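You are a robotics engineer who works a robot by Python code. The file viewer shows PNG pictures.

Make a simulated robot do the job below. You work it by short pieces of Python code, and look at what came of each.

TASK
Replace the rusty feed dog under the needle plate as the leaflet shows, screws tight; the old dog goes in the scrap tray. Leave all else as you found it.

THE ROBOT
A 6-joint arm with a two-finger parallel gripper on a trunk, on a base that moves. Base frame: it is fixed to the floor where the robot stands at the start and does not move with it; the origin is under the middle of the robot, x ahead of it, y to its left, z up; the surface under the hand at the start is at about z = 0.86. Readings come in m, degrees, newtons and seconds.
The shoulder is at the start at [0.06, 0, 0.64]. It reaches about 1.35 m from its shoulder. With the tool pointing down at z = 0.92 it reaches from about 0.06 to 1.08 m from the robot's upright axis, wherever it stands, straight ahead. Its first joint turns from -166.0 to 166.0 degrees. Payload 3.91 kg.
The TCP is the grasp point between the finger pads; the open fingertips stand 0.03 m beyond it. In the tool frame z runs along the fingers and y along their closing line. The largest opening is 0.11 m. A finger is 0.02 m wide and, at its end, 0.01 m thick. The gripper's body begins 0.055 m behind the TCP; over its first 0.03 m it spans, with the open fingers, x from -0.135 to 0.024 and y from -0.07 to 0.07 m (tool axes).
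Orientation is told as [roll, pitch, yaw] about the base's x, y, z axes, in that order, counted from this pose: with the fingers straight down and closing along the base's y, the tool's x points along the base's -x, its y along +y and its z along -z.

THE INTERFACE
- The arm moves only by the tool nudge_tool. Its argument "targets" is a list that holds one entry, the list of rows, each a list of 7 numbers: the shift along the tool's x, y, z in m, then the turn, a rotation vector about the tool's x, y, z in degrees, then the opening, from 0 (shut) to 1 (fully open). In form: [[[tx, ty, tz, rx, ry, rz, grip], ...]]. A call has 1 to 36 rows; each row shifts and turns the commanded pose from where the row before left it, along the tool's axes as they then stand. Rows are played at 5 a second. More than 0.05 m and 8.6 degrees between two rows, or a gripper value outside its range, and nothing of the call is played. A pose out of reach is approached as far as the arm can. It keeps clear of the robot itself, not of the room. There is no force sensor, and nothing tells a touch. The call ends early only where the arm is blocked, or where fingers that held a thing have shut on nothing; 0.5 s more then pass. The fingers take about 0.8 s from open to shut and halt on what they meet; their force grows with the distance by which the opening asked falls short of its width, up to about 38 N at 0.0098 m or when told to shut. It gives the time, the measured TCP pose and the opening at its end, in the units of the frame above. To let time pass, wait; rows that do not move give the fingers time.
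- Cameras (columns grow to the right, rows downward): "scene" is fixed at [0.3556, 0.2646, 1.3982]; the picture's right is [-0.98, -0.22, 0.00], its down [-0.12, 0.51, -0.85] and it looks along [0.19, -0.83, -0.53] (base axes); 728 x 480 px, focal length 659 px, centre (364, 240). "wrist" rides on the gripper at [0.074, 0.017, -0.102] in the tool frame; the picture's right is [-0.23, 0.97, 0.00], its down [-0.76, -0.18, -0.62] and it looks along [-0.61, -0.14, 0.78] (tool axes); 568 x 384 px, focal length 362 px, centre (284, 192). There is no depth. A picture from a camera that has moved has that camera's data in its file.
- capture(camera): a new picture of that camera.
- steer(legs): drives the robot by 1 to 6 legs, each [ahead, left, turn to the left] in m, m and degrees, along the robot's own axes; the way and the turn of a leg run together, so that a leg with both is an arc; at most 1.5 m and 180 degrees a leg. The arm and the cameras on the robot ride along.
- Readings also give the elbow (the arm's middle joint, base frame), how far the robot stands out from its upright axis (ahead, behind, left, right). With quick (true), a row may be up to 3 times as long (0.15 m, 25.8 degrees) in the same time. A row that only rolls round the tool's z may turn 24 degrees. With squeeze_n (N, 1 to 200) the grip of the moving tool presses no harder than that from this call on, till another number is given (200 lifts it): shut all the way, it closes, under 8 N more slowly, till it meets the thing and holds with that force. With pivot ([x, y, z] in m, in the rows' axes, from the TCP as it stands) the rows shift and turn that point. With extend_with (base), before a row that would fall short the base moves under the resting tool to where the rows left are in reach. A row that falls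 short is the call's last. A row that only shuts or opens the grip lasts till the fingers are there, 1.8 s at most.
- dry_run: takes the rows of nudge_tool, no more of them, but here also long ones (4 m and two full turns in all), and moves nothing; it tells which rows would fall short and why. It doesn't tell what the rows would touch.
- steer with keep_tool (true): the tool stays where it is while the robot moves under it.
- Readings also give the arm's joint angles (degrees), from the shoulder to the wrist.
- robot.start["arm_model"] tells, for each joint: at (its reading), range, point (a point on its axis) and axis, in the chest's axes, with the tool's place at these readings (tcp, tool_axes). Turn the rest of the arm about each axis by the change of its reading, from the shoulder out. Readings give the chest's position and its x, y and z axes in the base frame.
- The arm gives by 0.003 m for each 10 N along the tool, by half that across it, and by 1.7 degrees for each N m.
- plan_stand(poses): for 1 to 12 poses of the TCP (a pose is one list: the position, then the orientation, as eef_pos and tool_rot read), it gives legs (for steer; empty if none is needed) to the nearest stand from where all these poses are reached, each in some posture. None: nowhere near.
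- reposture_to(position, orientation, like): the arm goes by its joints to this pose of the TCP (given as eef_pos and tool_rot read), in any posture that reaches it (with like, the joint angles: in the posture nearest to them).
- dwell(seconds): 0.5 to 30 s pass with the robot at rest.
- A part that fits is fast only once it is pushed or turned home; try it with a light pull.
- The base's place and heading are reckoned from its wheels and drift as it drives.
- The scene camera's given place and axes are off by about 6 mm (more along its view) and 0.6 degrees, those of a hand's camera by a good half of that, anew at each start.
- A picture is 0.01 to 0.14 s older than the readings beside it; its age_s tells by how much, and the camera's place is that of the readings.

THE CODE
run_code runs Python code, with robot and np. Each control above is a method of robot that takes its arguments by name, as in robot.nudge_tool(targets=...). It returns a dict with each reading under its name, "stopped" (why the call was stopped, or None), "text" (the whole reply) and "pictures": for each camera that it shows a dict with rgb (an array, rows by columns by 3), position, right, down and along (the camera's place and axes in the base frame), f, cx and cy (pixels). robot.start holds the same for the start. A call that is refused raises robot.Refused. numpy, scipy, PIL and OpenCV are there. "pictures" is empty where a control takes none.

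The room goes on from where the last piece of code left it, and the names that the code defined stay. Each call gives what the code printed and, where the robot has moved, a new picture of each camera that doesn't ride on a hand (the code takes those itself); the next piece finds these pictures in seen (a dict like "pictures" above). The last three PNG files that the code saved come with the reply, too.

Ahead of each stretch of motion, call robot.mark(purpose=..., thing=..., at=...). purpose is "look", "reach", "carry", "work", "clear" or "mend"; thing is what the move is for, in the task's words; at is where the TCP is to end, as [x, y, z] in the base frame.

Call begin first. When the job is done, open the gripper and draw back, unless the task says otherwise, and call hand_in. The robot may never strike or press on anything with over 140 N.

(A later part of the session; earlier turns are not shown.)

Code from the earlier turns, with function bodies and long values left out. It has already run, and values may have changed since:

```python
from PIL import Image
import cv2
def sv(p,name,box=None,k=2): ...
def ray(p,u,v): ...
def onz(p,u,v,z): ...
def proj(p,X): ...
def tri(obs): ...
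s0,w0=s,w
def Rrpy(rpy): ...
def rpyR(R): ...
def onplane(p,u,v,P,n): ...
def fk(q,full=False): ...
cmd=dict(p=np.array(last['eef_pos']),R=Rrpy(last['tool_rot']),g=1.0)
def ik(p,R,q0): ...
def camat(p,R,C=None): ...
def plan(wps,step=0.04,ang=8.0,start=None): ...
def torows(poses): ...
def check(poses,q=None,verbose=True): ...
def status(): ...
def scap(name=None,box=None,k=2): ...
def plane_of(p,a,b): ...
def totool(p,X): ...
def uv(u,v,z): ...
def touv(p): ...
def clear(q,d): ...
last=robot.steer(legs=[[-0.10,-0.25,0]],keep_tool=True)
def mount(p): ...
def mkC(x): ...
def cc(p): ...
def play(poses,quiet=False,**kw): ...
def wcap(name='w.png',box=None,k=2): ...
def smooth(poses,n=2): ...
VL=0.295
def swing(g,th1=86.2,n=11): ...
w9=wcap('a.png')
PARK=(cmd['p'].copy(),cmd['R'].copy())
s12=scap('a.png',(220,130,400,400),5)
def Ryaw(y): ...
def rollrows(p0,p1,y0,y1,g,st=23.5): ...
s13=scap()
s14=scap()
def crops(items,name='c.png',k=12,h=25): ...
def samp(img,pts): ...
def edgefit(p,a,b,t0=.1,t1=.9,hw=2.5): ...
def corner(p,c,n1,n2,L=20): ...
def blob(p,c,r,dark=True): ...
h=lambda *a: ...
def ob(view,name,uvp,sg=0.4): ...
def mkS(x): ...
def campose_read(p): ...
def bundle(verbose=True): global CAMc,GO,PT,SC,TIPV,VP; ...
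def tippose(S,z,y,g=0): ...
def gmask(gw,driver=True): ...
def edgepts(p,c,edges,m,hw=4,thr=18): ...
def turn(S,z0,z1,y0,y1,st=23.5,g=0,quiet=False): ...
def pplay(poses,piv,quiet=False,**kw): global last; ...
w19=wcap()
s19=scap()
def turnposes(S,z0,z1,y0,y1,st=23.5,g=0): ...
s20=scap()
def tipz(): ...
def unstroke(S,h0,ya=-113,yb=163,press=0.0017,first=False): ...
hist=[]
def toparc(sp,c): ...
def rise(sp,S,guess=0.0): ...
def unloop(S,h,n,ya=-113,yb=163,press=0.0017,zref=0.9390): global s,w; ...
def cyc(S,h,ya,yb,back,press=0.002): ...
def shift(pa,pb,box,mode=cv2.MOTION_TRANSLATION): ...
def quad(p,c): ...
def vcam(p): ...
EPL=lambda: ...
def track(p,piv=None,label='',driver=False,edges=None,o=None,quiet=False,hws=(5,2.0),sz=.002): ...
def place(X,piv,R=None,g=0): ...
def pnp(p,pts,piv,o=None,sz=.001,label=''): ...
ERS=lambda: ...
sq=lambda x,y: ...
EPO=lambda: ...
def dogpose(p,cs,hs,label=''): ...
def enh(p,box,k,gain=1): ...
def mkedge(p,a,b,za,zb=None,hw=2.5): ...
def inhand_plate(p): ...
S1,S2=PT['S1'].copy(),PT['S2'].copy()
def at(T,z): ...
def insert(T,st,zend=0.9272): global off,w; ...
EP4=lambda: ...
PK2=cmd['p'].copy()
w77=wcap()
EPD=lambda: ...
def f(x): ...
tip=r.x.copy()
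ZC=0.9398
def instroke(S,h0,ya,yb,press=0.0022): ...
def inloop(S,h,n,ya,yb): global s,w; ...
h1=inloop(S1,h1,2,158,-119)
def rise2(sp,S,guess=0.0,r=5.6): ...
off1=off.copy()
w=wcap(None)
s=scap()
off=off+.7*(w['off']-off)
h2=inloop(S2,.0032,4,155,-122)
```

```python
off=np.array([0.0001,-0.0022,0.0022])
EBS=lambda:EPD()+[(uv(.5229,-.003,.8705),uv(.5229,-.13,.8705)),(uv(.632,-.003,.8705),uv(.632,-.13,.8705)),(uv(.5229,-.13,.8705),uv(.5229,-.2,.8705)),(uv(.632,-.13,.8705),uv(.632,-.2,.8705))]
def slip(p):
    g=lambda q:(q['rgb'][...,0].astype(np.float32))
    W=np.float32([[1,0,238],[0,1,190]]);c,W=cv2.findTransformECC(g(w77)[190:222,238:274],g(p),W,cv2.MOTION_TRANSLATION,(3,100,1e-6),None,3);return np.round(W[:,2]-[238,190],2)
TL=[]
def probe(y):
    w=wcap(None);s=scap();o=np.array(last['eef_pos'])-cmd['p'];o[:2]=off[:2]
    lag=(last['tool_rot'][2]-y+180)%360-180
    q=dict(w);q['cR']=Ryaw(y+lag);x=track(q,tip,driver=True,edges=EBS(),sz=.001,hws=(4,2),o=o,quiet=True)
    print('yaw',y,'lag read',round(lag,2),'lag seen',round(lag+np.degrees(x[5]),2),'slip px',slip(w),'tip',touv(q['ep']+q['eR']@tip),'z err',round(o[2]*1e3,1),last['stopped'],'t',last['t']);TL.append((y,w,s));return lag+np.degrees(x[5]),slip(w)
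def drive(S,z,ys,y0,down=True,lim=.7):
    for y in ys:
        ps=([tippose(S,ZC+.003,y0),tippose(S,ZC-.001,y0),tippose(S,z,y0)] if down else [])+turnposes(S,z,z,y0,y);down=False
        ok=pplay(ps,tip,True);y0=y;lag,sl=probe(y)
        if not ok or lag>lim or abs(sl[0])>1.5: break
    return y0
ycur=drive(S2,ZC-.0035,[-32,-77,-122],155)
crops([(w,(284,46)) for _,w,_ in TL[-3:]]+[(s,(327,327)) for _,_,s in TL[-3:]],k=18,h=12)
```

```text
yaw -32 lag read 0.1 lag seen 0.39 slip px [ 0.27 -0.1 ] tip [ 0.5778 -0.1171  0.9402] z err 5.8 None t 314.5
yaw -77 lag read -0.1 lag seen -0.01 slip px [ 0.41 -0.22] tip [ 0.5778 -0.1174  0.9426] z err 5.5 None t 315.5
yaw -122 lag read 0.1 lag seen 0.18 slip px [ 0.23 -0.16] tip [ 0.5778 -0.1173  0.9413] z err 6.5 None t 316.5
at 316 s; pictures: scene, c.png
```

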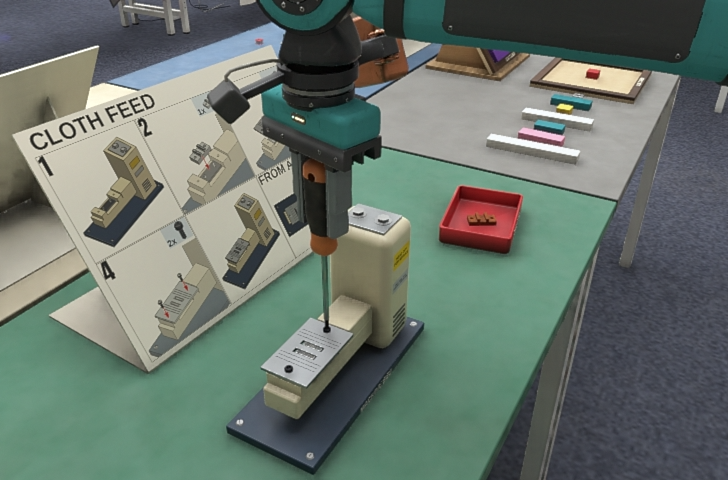

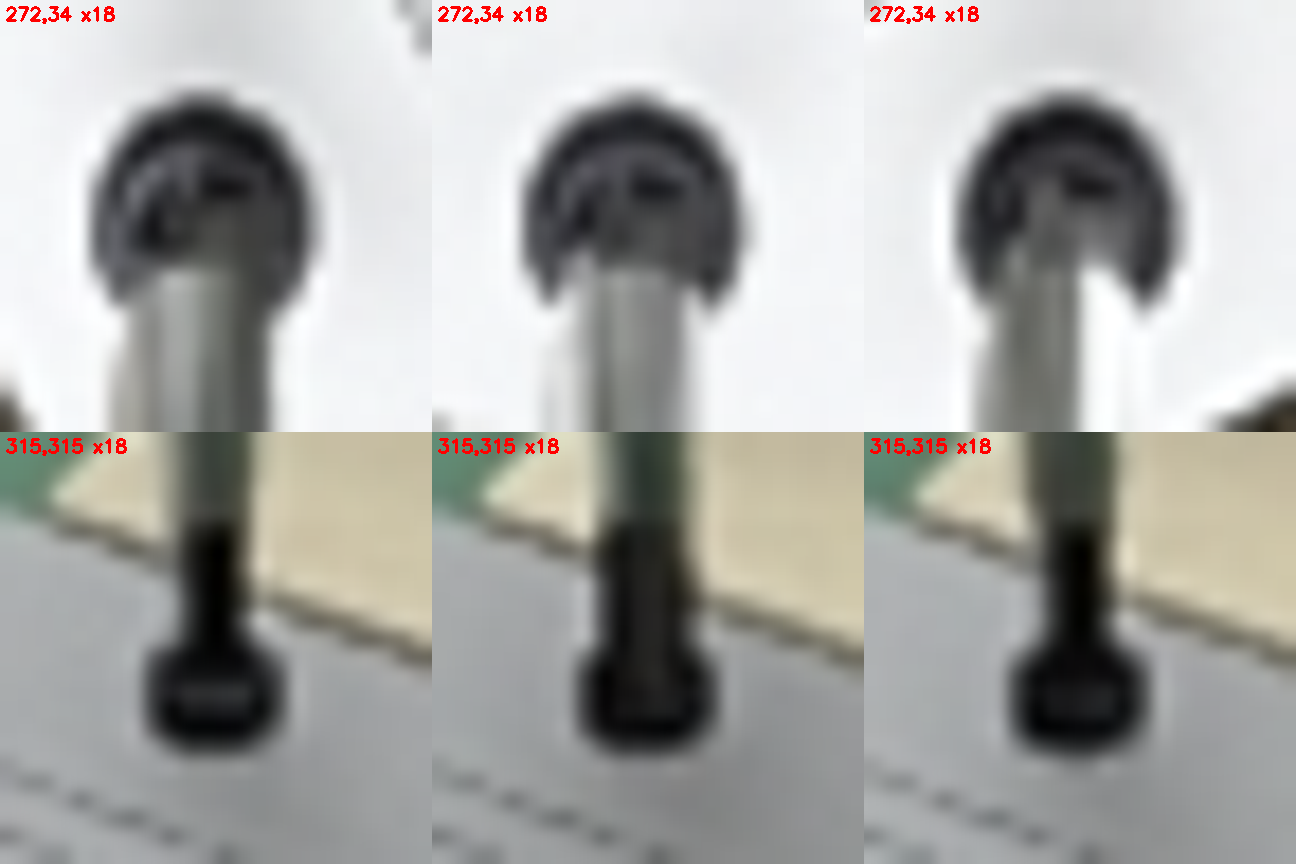

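```python
ycur=drive(S2,ZC-.0035,[-143,-164],ycur,down=False)
crops([(w,(284,46)) for _,w,_ in TL[-3:]]+[(s,(327,327)) for _,_,s in TL[-3:]],k=18,h=12)
```

```text
yaw -143 lag read 0.1 lag seen 0.07 slip px [ 0.48 -0.01] tip [ 0.5778 -0.1169  0.9409] z err 6.5 None t 317.3
yaw -164 lag read 0.3 lag seen 0.4 slip px [0.36 0.25] tip [ 0.5778 -0.1172  0.9413] z err 6.3 None t 317.9
at 318 s; pictures: scene, c.png
```

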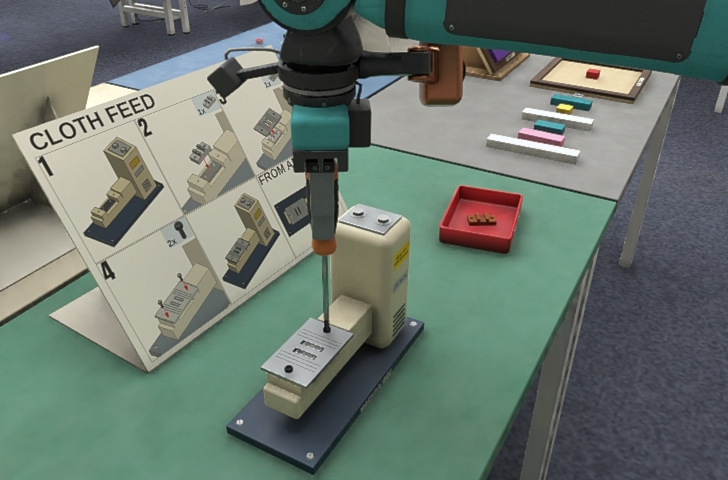

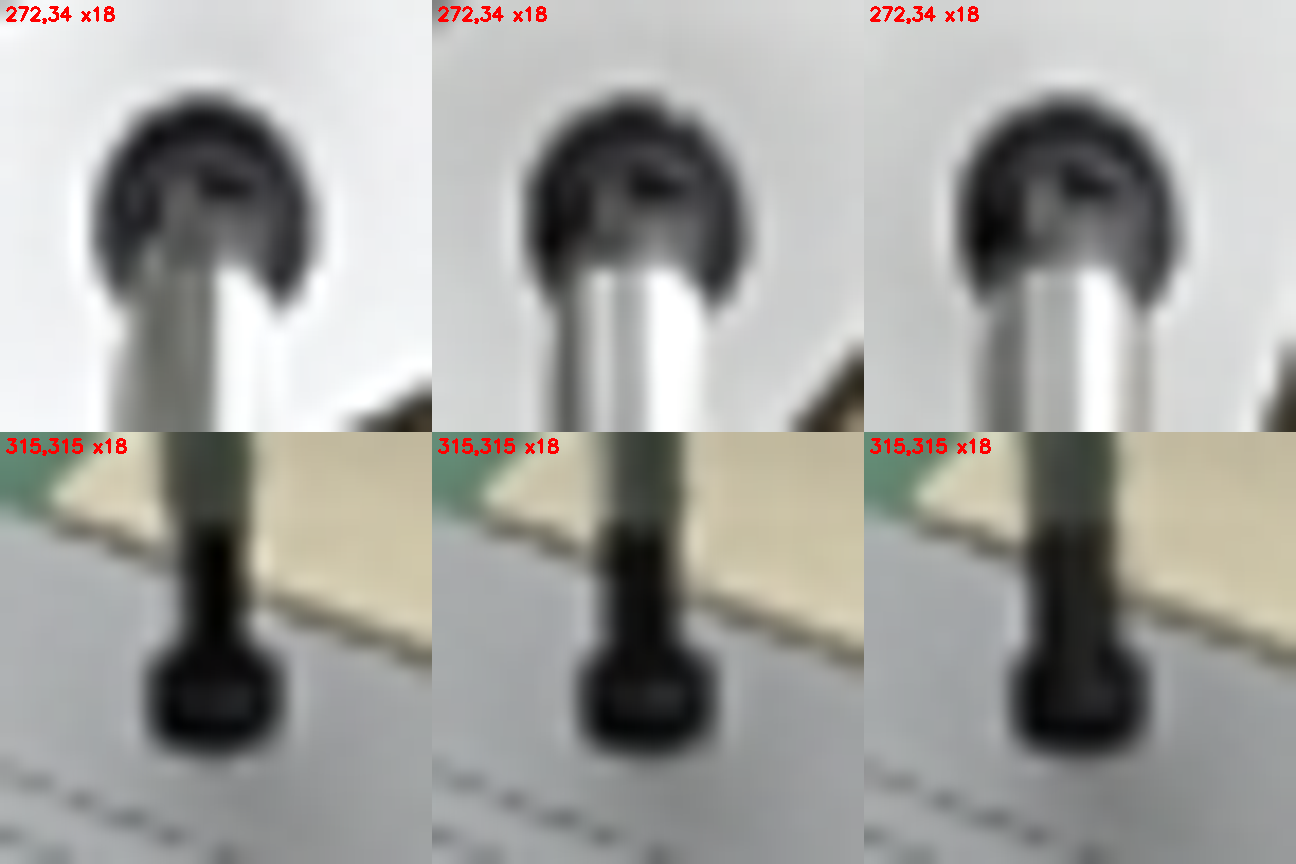

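```python
def windback(S,y0,y1):
    global w,s
    pplay([tippose(S,ZC+.003,y0),tippose(S,ZC+.010,y0)]+turnposes(S,ZC+.010,ZC+.010,y0,y1),tip,True)
    w=wcap(None);s=scap();print('rise',rise2(s,S),rise(s,S));track(w,tip,driver=True,edges=EBS(),sz=.001,hws=(4,2))
windback(S2,ycur,23);wb=w
ycur=drive(S2,ZC-.0045,[-7,-25,-40],23)
crops([(wb,(284,44))]+[(w,(284,46)) for _,w,_ in TL[-3:]]+[(s,(327,327)) for _,_,s in TL[-2:]],k=18,h=12)
```

```text
rise (np.float64(-0.03), array([0.01, 0.02])) (np.float64(0.00013924590258793682), array([ 0.03, -0.1 ]))
 n 74 rms 0.12 off mm [ 0.87 -3.06  2.66] yaw 0.37 point uvz [ 0.5784 -0.1178  0.9503]
yaw -7 lag read 0.1 lag seen 0.42 slip px [ 1.09 -0.39] tip [ 0.5776 -0.1168  0.9401] z err 8.1 None t 321.9
yaw -25 lag read 0.3 lag seen 0.47 slip px [ 0.45 -0.22] tip [ 0.5778 -0.1168  0.9401] z err 6.6 None t 322.6
yaw -40 lag read 0.2 lag seen -0.04 slip px [ 0.31 -0.2 ] tip [ 0.5771 -0.1159  0.942 ] z err 6.6 None t 323.4
at 323 s; pictures: scene, c.png
```

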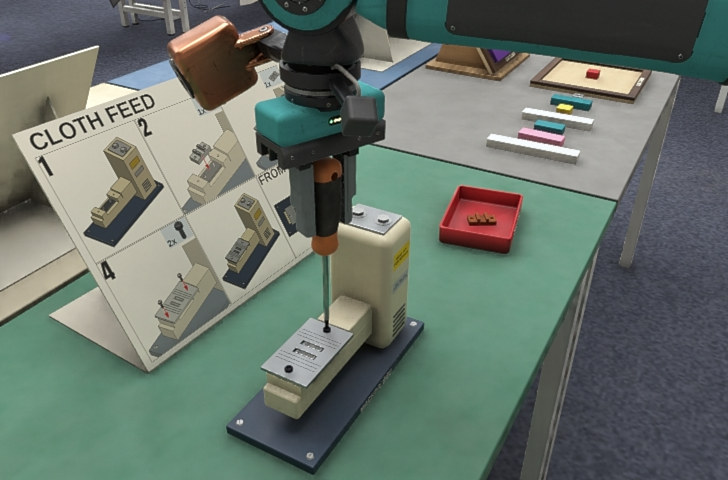

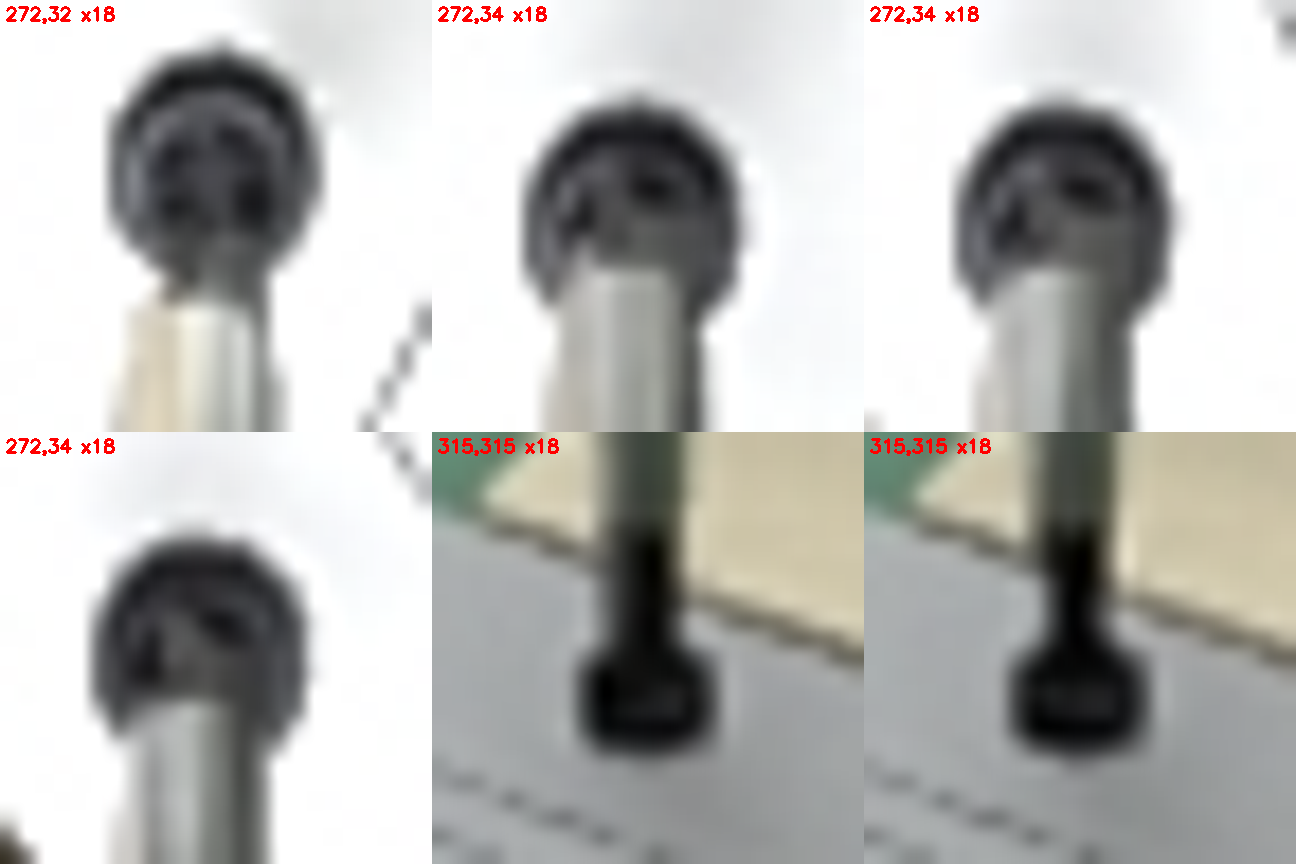

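```python
ycur=drive(S2,ZC-.0045,[-58,-76,-94],ycur,down=False)
crops([(w,(284,46)) for _,w,_ in TL[-3:]]+[(s,(327,327)) for _,_,s in TL[-3:]],k=18,h=12)
```

```text
yaw -58 lag read 0.7 lag seen 0.59 slip px [ 0.64 -0.36] tip [ 0.5772 -0.1174  0.9435] z err 6.6 None t 324.0
yaw -76 lag read 0.7 lag seen 0.74 slip px [ 0.41 -0.24] tip [ 0.5778 -0.1174  0.9425] z err 6.6 None t 324.7
at 325 s; pictures: scene, c.png
```

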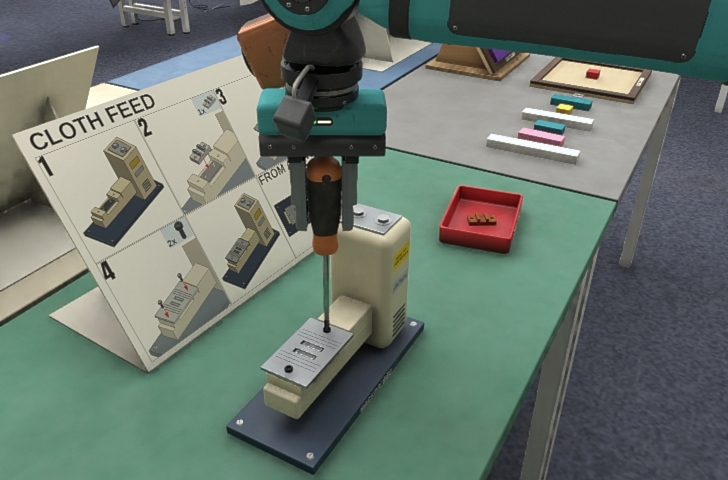

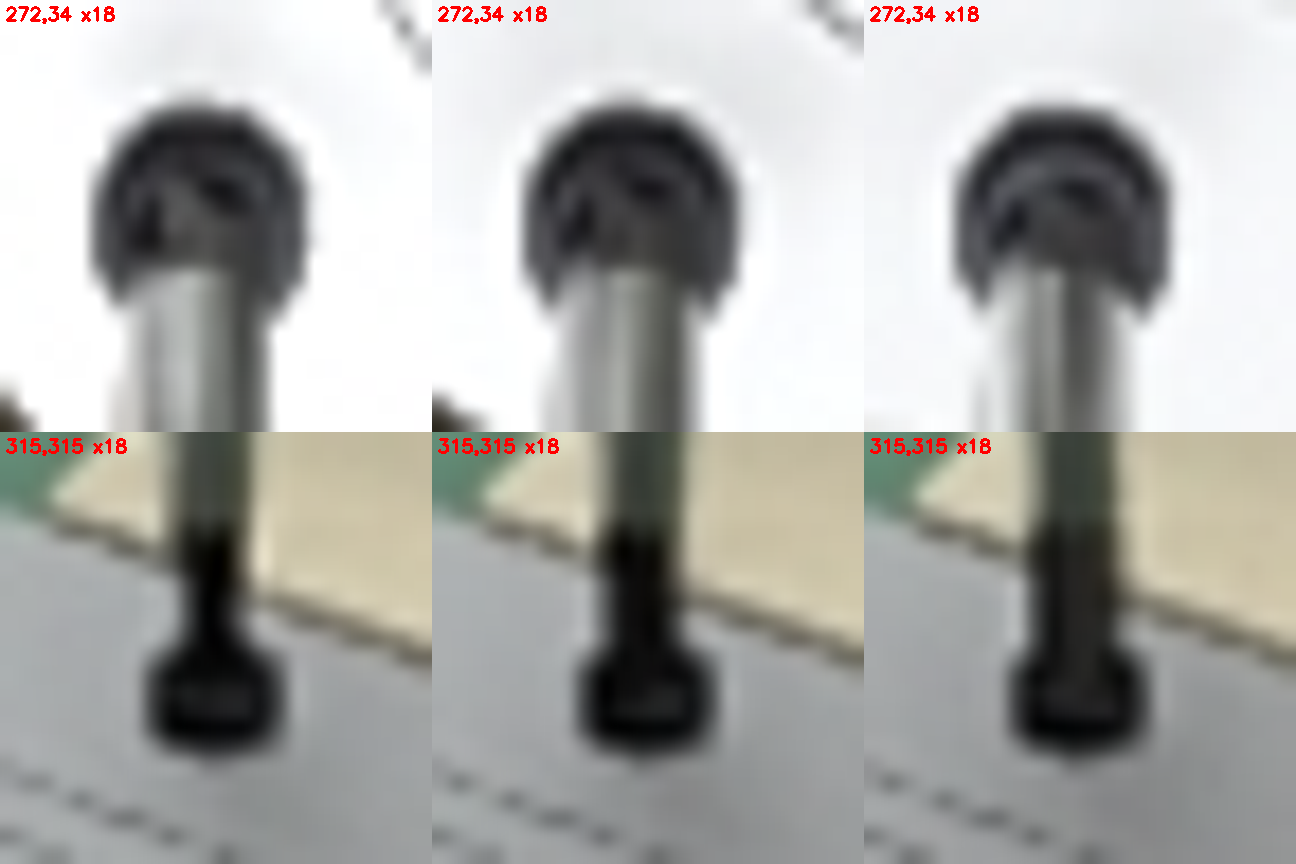

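```python
pplay([tippose(S2,ZC-.0075,ycur)]+turnposes(S2,ZC-.0075,ZC-.0075,ycur,-88,st=8),tip,True);ycur=-88;probe(ycur)
def enhc(items,name='c.png',k=22,h=9):
    ims=[]
    for p,(u,v) in items:
        a=p['rgb'][v-h:v+h,u-h:u+h].astype(float).mean(2);a=cv2.resize(a,None,fx=k,fy=k,interpolation=cv2.INTER_CUBIC)
        ims.append(np.clip((a-15)*2.6,0,255).astype(np.uint8))
    while len(ims)%4: ims.append(ims[0]*0)
    Image.fromarray(np.vstack([np.hstack(ims[i:i+4]) for i in range(0,len(ims),4)])).save(name)
enhc([(w,(283,46)) for _,w,_ in TL[-8:]]);print([t[0] for t in TL[-8:]])
```

```text
yaw -88 lag read 0.9 lag seen 1.12 slip px [ 0.51 -0.37] tip [ 0.5779 -0.1174  0.9425] z err 9.9 None t 325.8
[-143, -164, -7, -25, -40, -58, -76, -88]
at 326 s; pictures: scene, c.png
```

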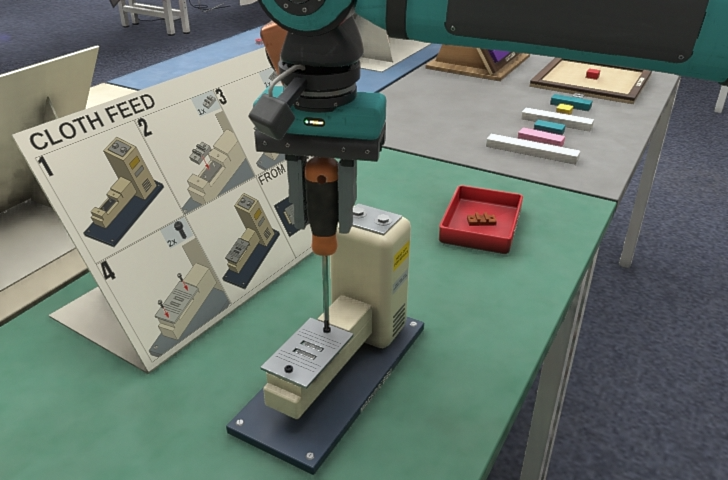

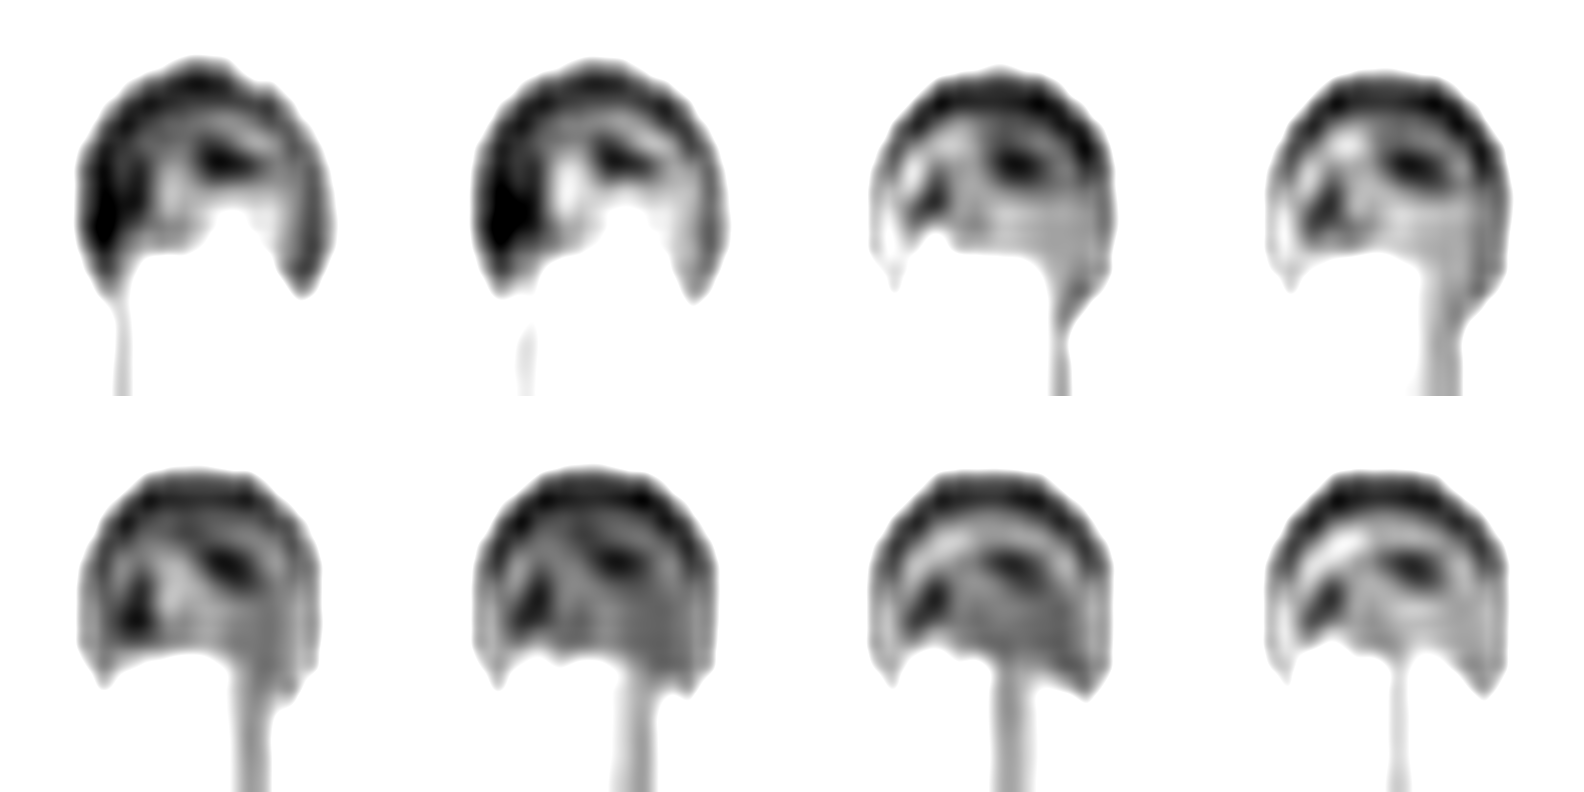

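```python
for y in (-104,-120):
    ok=pplay(turnposes(S2,ZC-.0075,ZC-.0075,ycur,y,st=8),tip,True);ycur=y;lag,sl=probe(ycur)
    if not ok or lag>1.6 or abs(sl[0])>3: break
enhc([(w,(283,46)) for _,w,_ in TL[-4:]]);print([t[0] for t in TL[-4:]])
```

```text
yaw -104 lag read 1.2 lag seen 1.22 slip px [ 0.59 -0.26] tip [ 0.5781 -0.1174  0.9419] z err 9.9 None t 326.6
yaw -120 lag read 1.2 lag seen 1.52 slip px [ 0.33 -0.36] tip [ 0.5781 -0.1173  0.9409] z err 9.4 None t 327.4
[-76, -88, -104, -120]
at 327 s; pictures: scene, c.png
```

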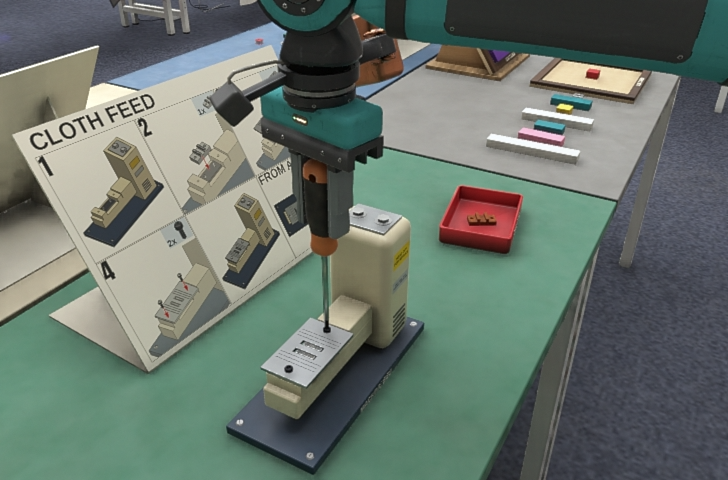

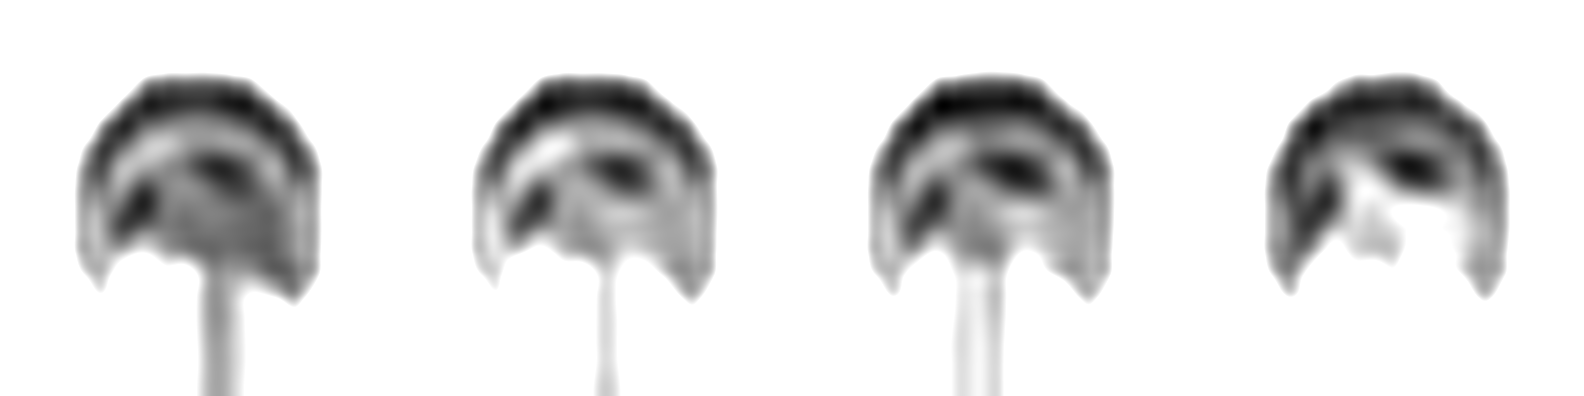

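```python
pplay([tippose(S2,ZC-.002,-118.5),tippose(S2,ZC+.004,-118.5),tippose(S2,ZC+.013,-118.5)]+turnposes(S2,ZC+.013,ZC+.013,-118.5,120),tip,True)
off2=off.copy();off=off1.copy()
robot.mark(purpose='work',thing='front screw',at=tippose(S1,ZC,158)[0].tolist())
play(smooth(plan([tippose((S1+S2)/2,0.956,136)+(0.02,),tippose(S1,0.952,152)+(0.02,),tippose(S1,0.9475,158)],ang=8.3),1))
w=wcap(None);s=scap();track(w,tip,driver=True,edges=EBS(),sz=.001,hws=(4,2));print(touv(S1))
print('rear',rise2(s,S2),rise(s,S2),'refs',[rise2(x,S2)[0] for x in (s12,s13,s14,s19,s20)],[round(rise(x,S2)[0]*1e3,2) for x in (s12,s13,s14,s19,s20)])
crops([(w,(284,44)),(s19,(327,329)),(s,(327,329)),(s,(288,364)),(w19,(385,22)),(w,(383,18))],k=18,h=12)
```

```text
t 332.0 pos [0.5437, -0.2066, 1.1096] rot [0.1, -0.3, 158.1] w 0.0326 q [-4.5, -0.8, 0.0, 86.7, 0.0, 94.0, -153.6] stopped None | err mm [ 1.5 -1.4  3. ] deg [0.  0.3 0.1]
 n 49 rms 0.22 off mm [ 0.55 -0.13  2.35] yaw 0.34 point uvz [ 0.5771 -0.0445  0.9474]
[ 0.5774 -0.0452  0.9396]
rear (np.float64(-0.07), array([-0.01,  0.05])) (np.float64(3.7949263788327004e-06), array([-0.02, -0.  ])) refs [np.float64(-0.02), np.float64(-0.01), np.float64(-0.02), np.float64(-0.04), np.float64(-0.02)] [np.float64(0.04), np.float64(0.09), np.float64(0.07), np.float64(0.04), np.float64(0.06)]
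at 332 s; pictures: scene, c.png
```

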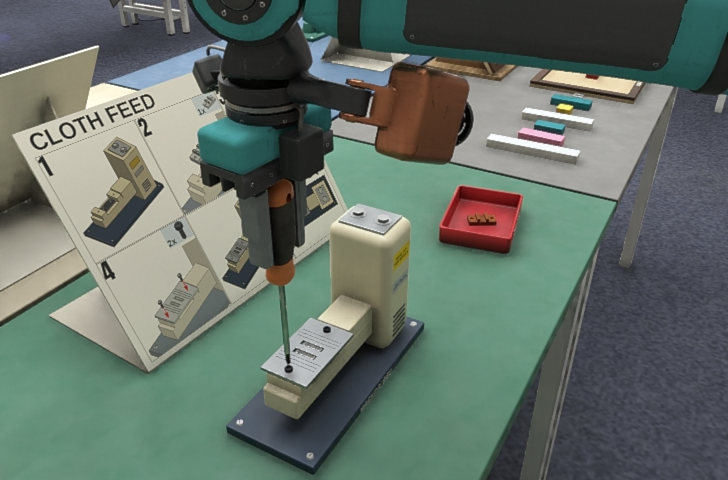

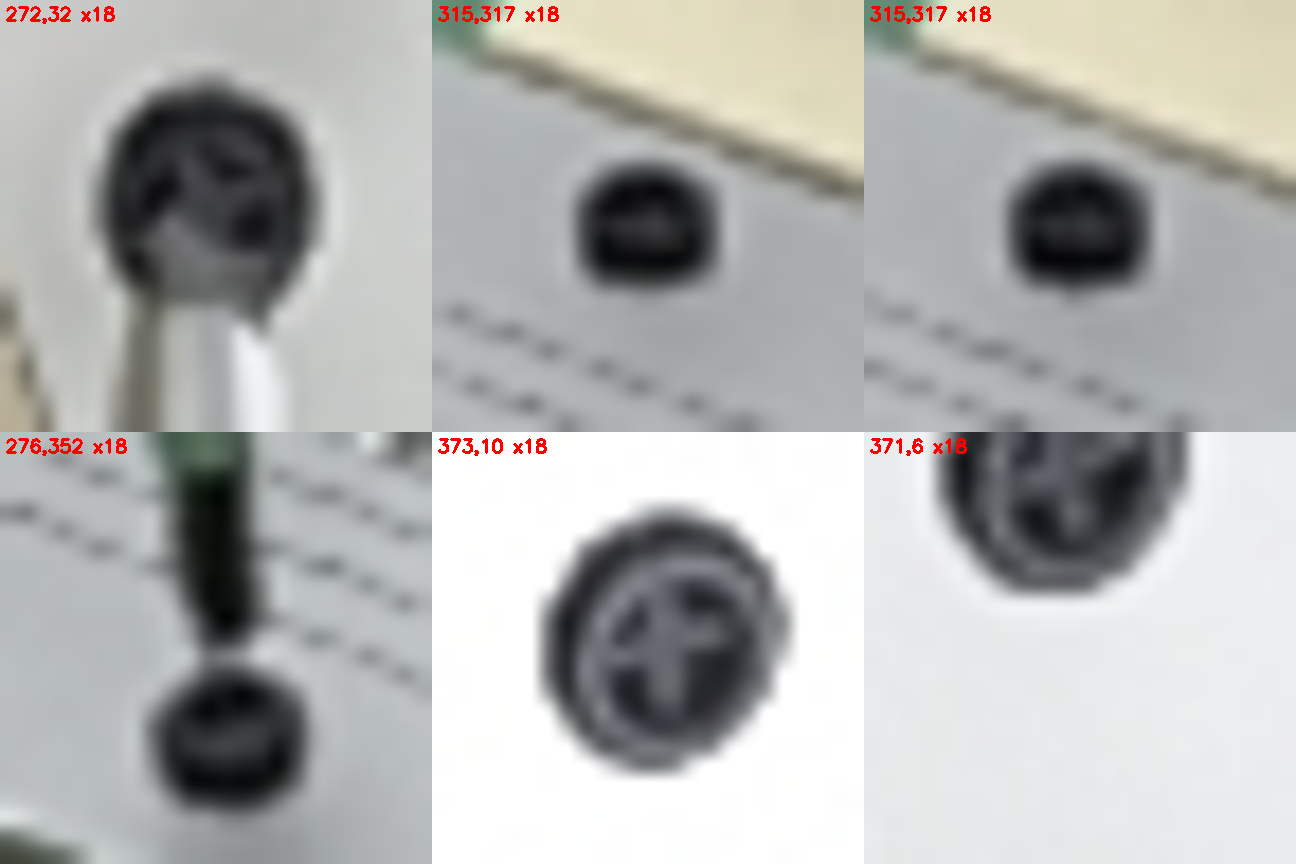

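```python
off=np.array([0.0006,-0.0005,0.0023])
ycur=drive(S1,ZC-.003,[-119,-150],158)
if ycur==-150 and abs((last['tool_rot'][2]-ycur+180)%360-180)<.7:
    windback(S1,ycur,37)
    ycur=drive(S1,ZC-.0065,[-32,-60,-85],37,lim=1.2)
enhc([(w,(283,46)) for _,w,_ in TL[-5:]]);print([t[0] for t in TL[-5:]])
```

```text
yaw -119 lag read 0.0 lag seen 0.14 slip px [ 0.42 -0.32] tip [ 0.578  -0.0446  0.9423] z err 4.9 None t 335.5
yaw -150 lag read 0.1 lag seen 0.43 slip px [ 0.64 -0.14] tip [ 0.5774 -0.0453  0.9399] z err 6.0 None t 336.5
rise (np.float64(0.03), array([ 0.03, -0.03])) (np.float64(0.00021069030312541046), array([ 0.03, -0.16]))
 n 40 rms 0.14 off mm [ 0.21 -0.85  1.83] yaw 0.47 point uvz [ 0.5771 -0.0457  0.9493]
yaw -32 lag read 0.2 lag seen -0.47 slip px [ 0.37 -0.33] tip [ 0.5778 -0.0447  0.9394] z err 9.6 None t 340.8
yaw -60 lag read 0.6 lag seen 0.31 slip px [ 0.61 -0.44] tip [ 0.5777 -0.0442  0.9416] z err 9.0 None t 341.8
yaw -85 lag read 0.8 lag seen 0.93 slip px [ 0.57 -0.44] tip [ 0.5777 -0.0443  0.9415] z err 9.0 None t 342.7
[-119, -150, -32, -60, -85]
at 343 s; pictures: scene, c.png
```

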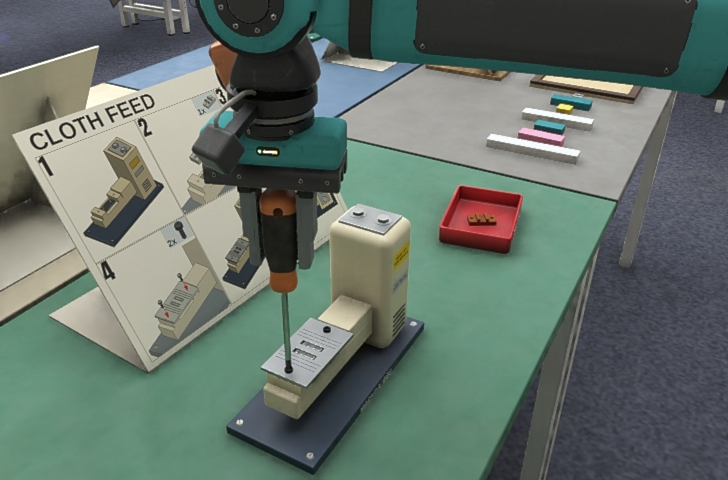

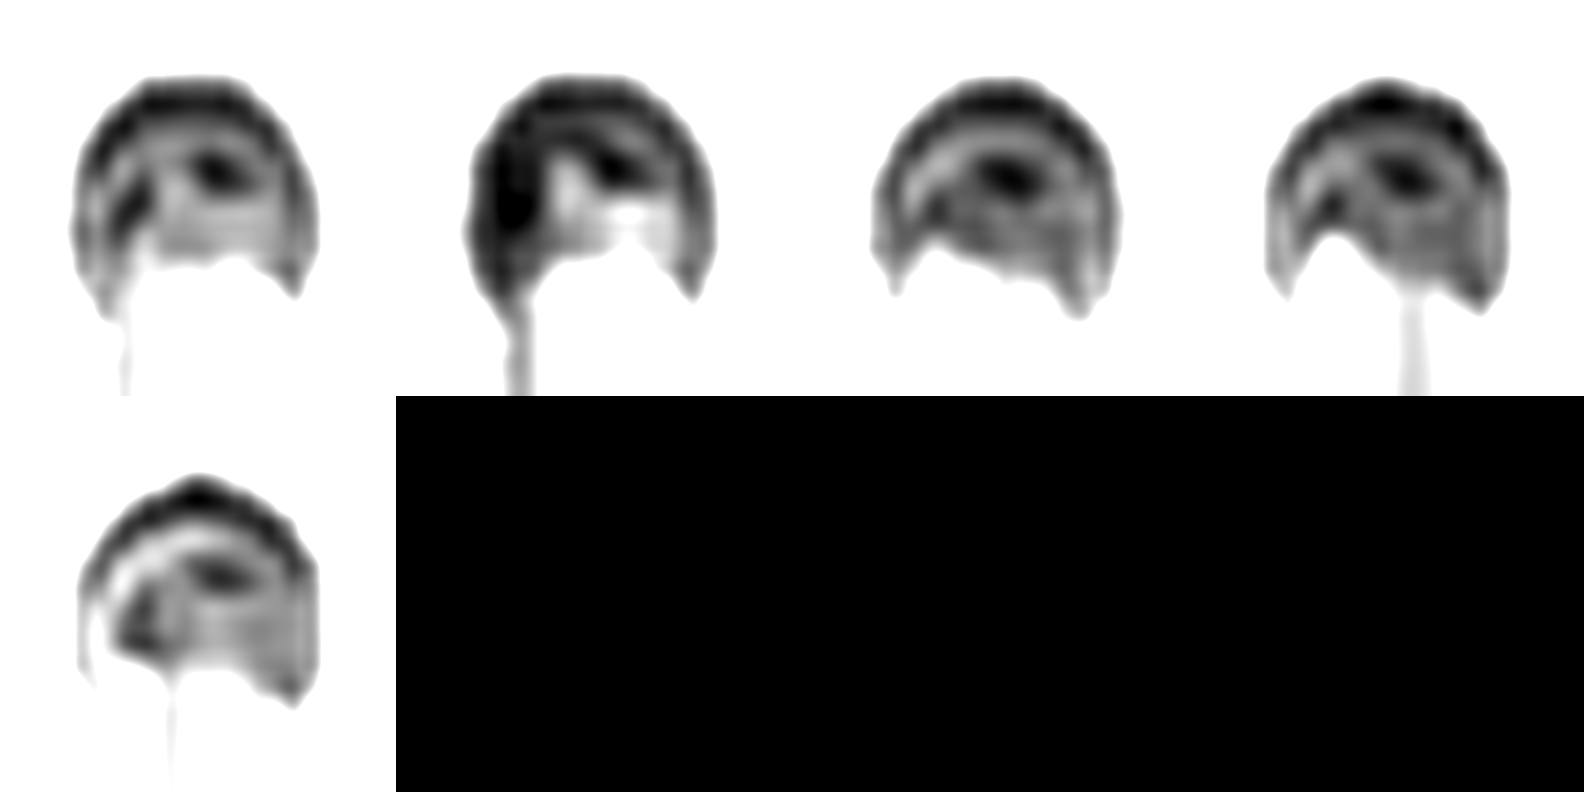

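```python
for y in (-105,-121):
    ok=pplay(turnposes(S1,ZC-.0075,ZC-.0075,ycur,y,st=8),tip,True);ycur=y;lag,sl=probe(ycur)
    if not ok or lag>1.6 or abs(sl[0])>3: break
enhc([(w,(283,46)) for _,w,_ in TL[-4:]]);print([t[0] for t in TL[-4:]])
```

```text
yaw -105 lag read 1.3 lag seen 1.45 slip px [ 0.54 -0.39] tip [ 0.5777 -0.0443  0.9417] z err 9.2 None t 343.7
yaw -121 lag read 1.4 lag seen 1.4 slip px [ 0.42 -0.41] tip [ 0.578  -0.0443  0.9422] z err 9.2 None t 344.5
[-60, -85, -105, -121]
at 344 s; pictures: scene, c.png
```

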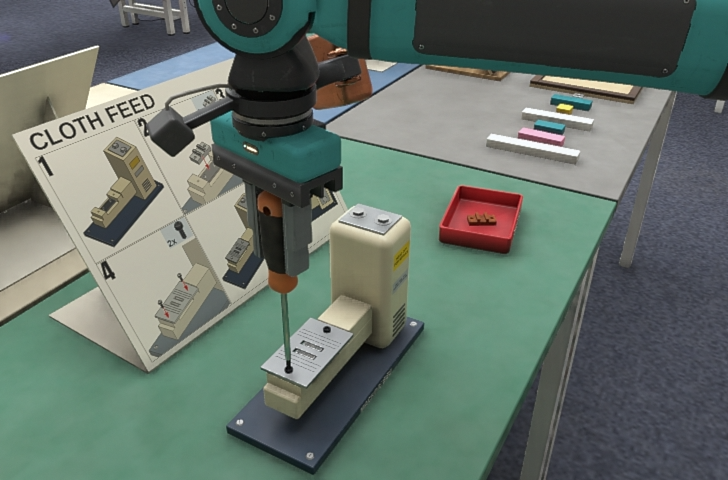

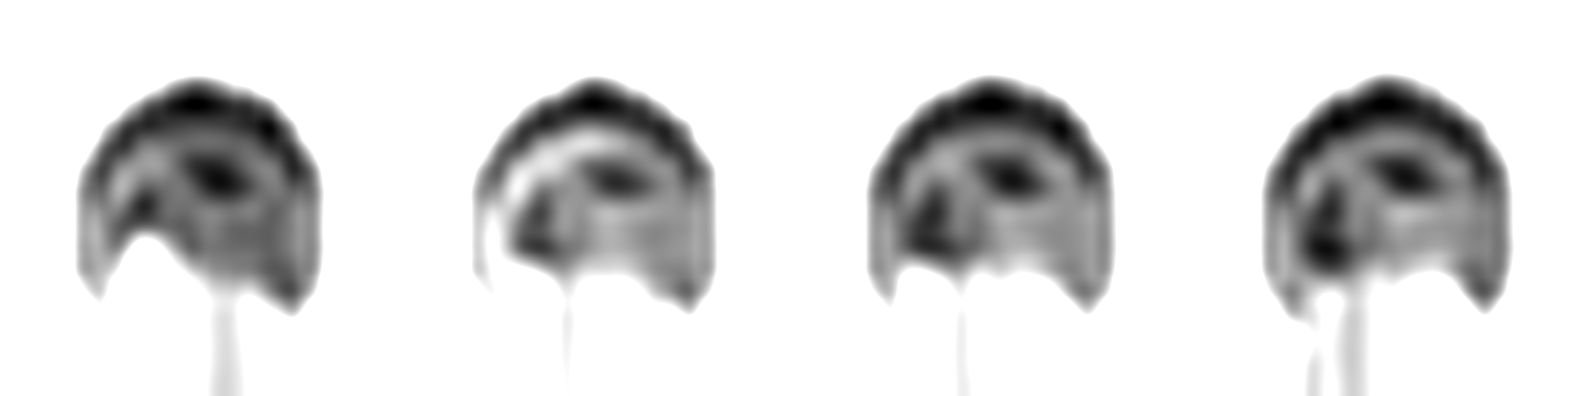

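```python
robot.mark(purpose='carry',thing='screwdriver',at=PK2.tolist())
ps=[tippose(S1,ZC-.002,-119.5),tippose(S1,ZC+.004,-119.5),tippose(S1,ZC+.013,-119.5)]
ps+=plan([(uv(0.555,0.0,1.135),Ryaw(-62),0)],ang=8.4,start=dict(p=ps[-1][0],R=ps[-1][1],g=0))
play(ps);wF=wcap();sF=scap('a.png',(245,300,365,400),10)
print(rise2(sF,S1),rise(sF,S1),rise2(sF,S2),rise(sF,S2))
```

```text
t 347.0 pos [0.5328, -0.1577, 1.1381] rot [0.3, 0.0, -61.9] w 0.0326 q [-9.2, -0.9, 0.0, 83.8, 0.2, 96.6, 71.3] stopped None | err mm [ 0.4 -1.   3.1] deg [ 0.1 -0.3  0.1]
(np.float64(-0.05), array([0.02, 0.04])) (np.float64(1.362530951048776e-05), array([ 0.04, -0.01])) (np.float64(-0.1), array([-0.01,  0.07])) (np.float64(-5.241743952198938e-05), array([0.02, 0.04]))
at 347 s; pictures: scene, w.png, a.png
```

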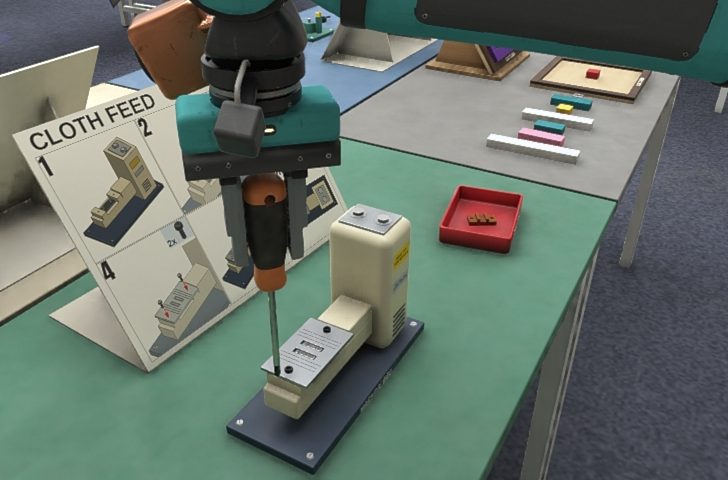

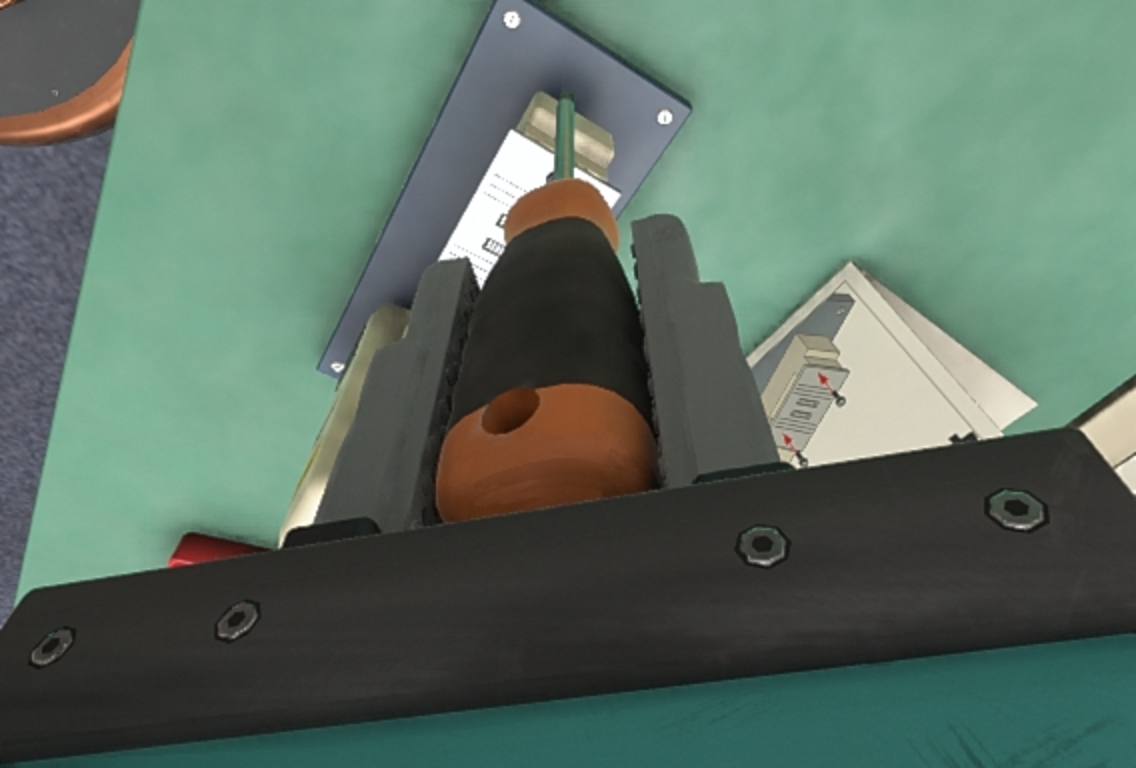

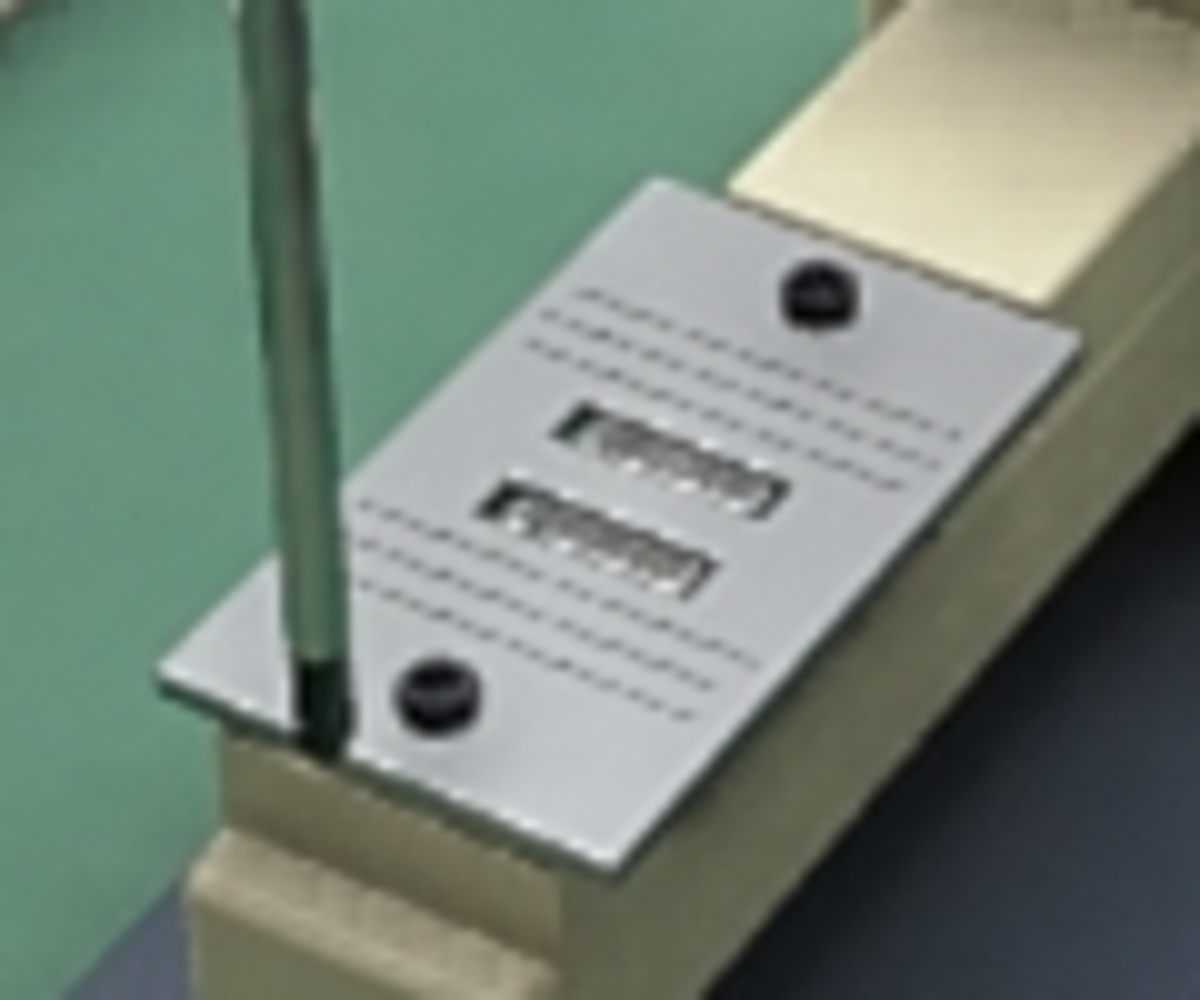

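```python
ps=smooth(plan([(uv(0.50,0.13,1.10),Rrpy([0,-22,-25]),0),(uv(0.412,VL,0.915),Rrpy([0,-84,-16.4]),0,0.045)],ang=8.4))
ps+=plan([(PK2+[0,0,.012],PARK[1],0,0.016),(PK2,PARK[1],0,0.006)],start=dict(p=ps[-1][0],R=ps[-1][1],g=0))
check(ps)
if play(ps):
    print(touv(np.array(last['eef_pos'])))
    dz=-0.003;sw=swing(0.42)[::-1]
    robot.mark(purpose='reach',thing='screwdriver',at=sw[-1][0].tolist())
    play(plan([(None,None,0.42)])+sw[1:]);w80=wcap();print(touv(np.array(last['eef_pos'])),shift(w9,w80,(200,5,300,90)))
```

```text
n 18 end [-56.   9.   0. 123. -99.  74. 133.] min [-56.  -5.   0.  86. -99.  60.  55.] max [-12.   9.   0. 123.  -3.  93. 133.]
t 351.2 pos [0.4794, 0.1661, 0.8759] rot [-2.0, -86.2, -14.2] w 0.0326 q [-56.0, 8.2, 0.0, 123.4, -99.1, 74.2, 132.2] stopped None | err mm [ 0.9 -0.6  4.3] deg [-0.1  0.   0.2]
[0.413  0.2947 0.8759]
t 354.3 pos [0.4911, 0.162, 0.8958] rot [0.0, 0.0, -16.4] w 0.0466 q [-38.1, 8.3, 0.0, 98.7, 0.0, 72.8, 54.6] stopped None | err mm [ 1.1 -1.3  3.5] deg [0. 0. 0.]
[0.4254 0.2941 0.8958] [-0.5117 -2.9987]
at 354 s; pictures: scene, w.png
```

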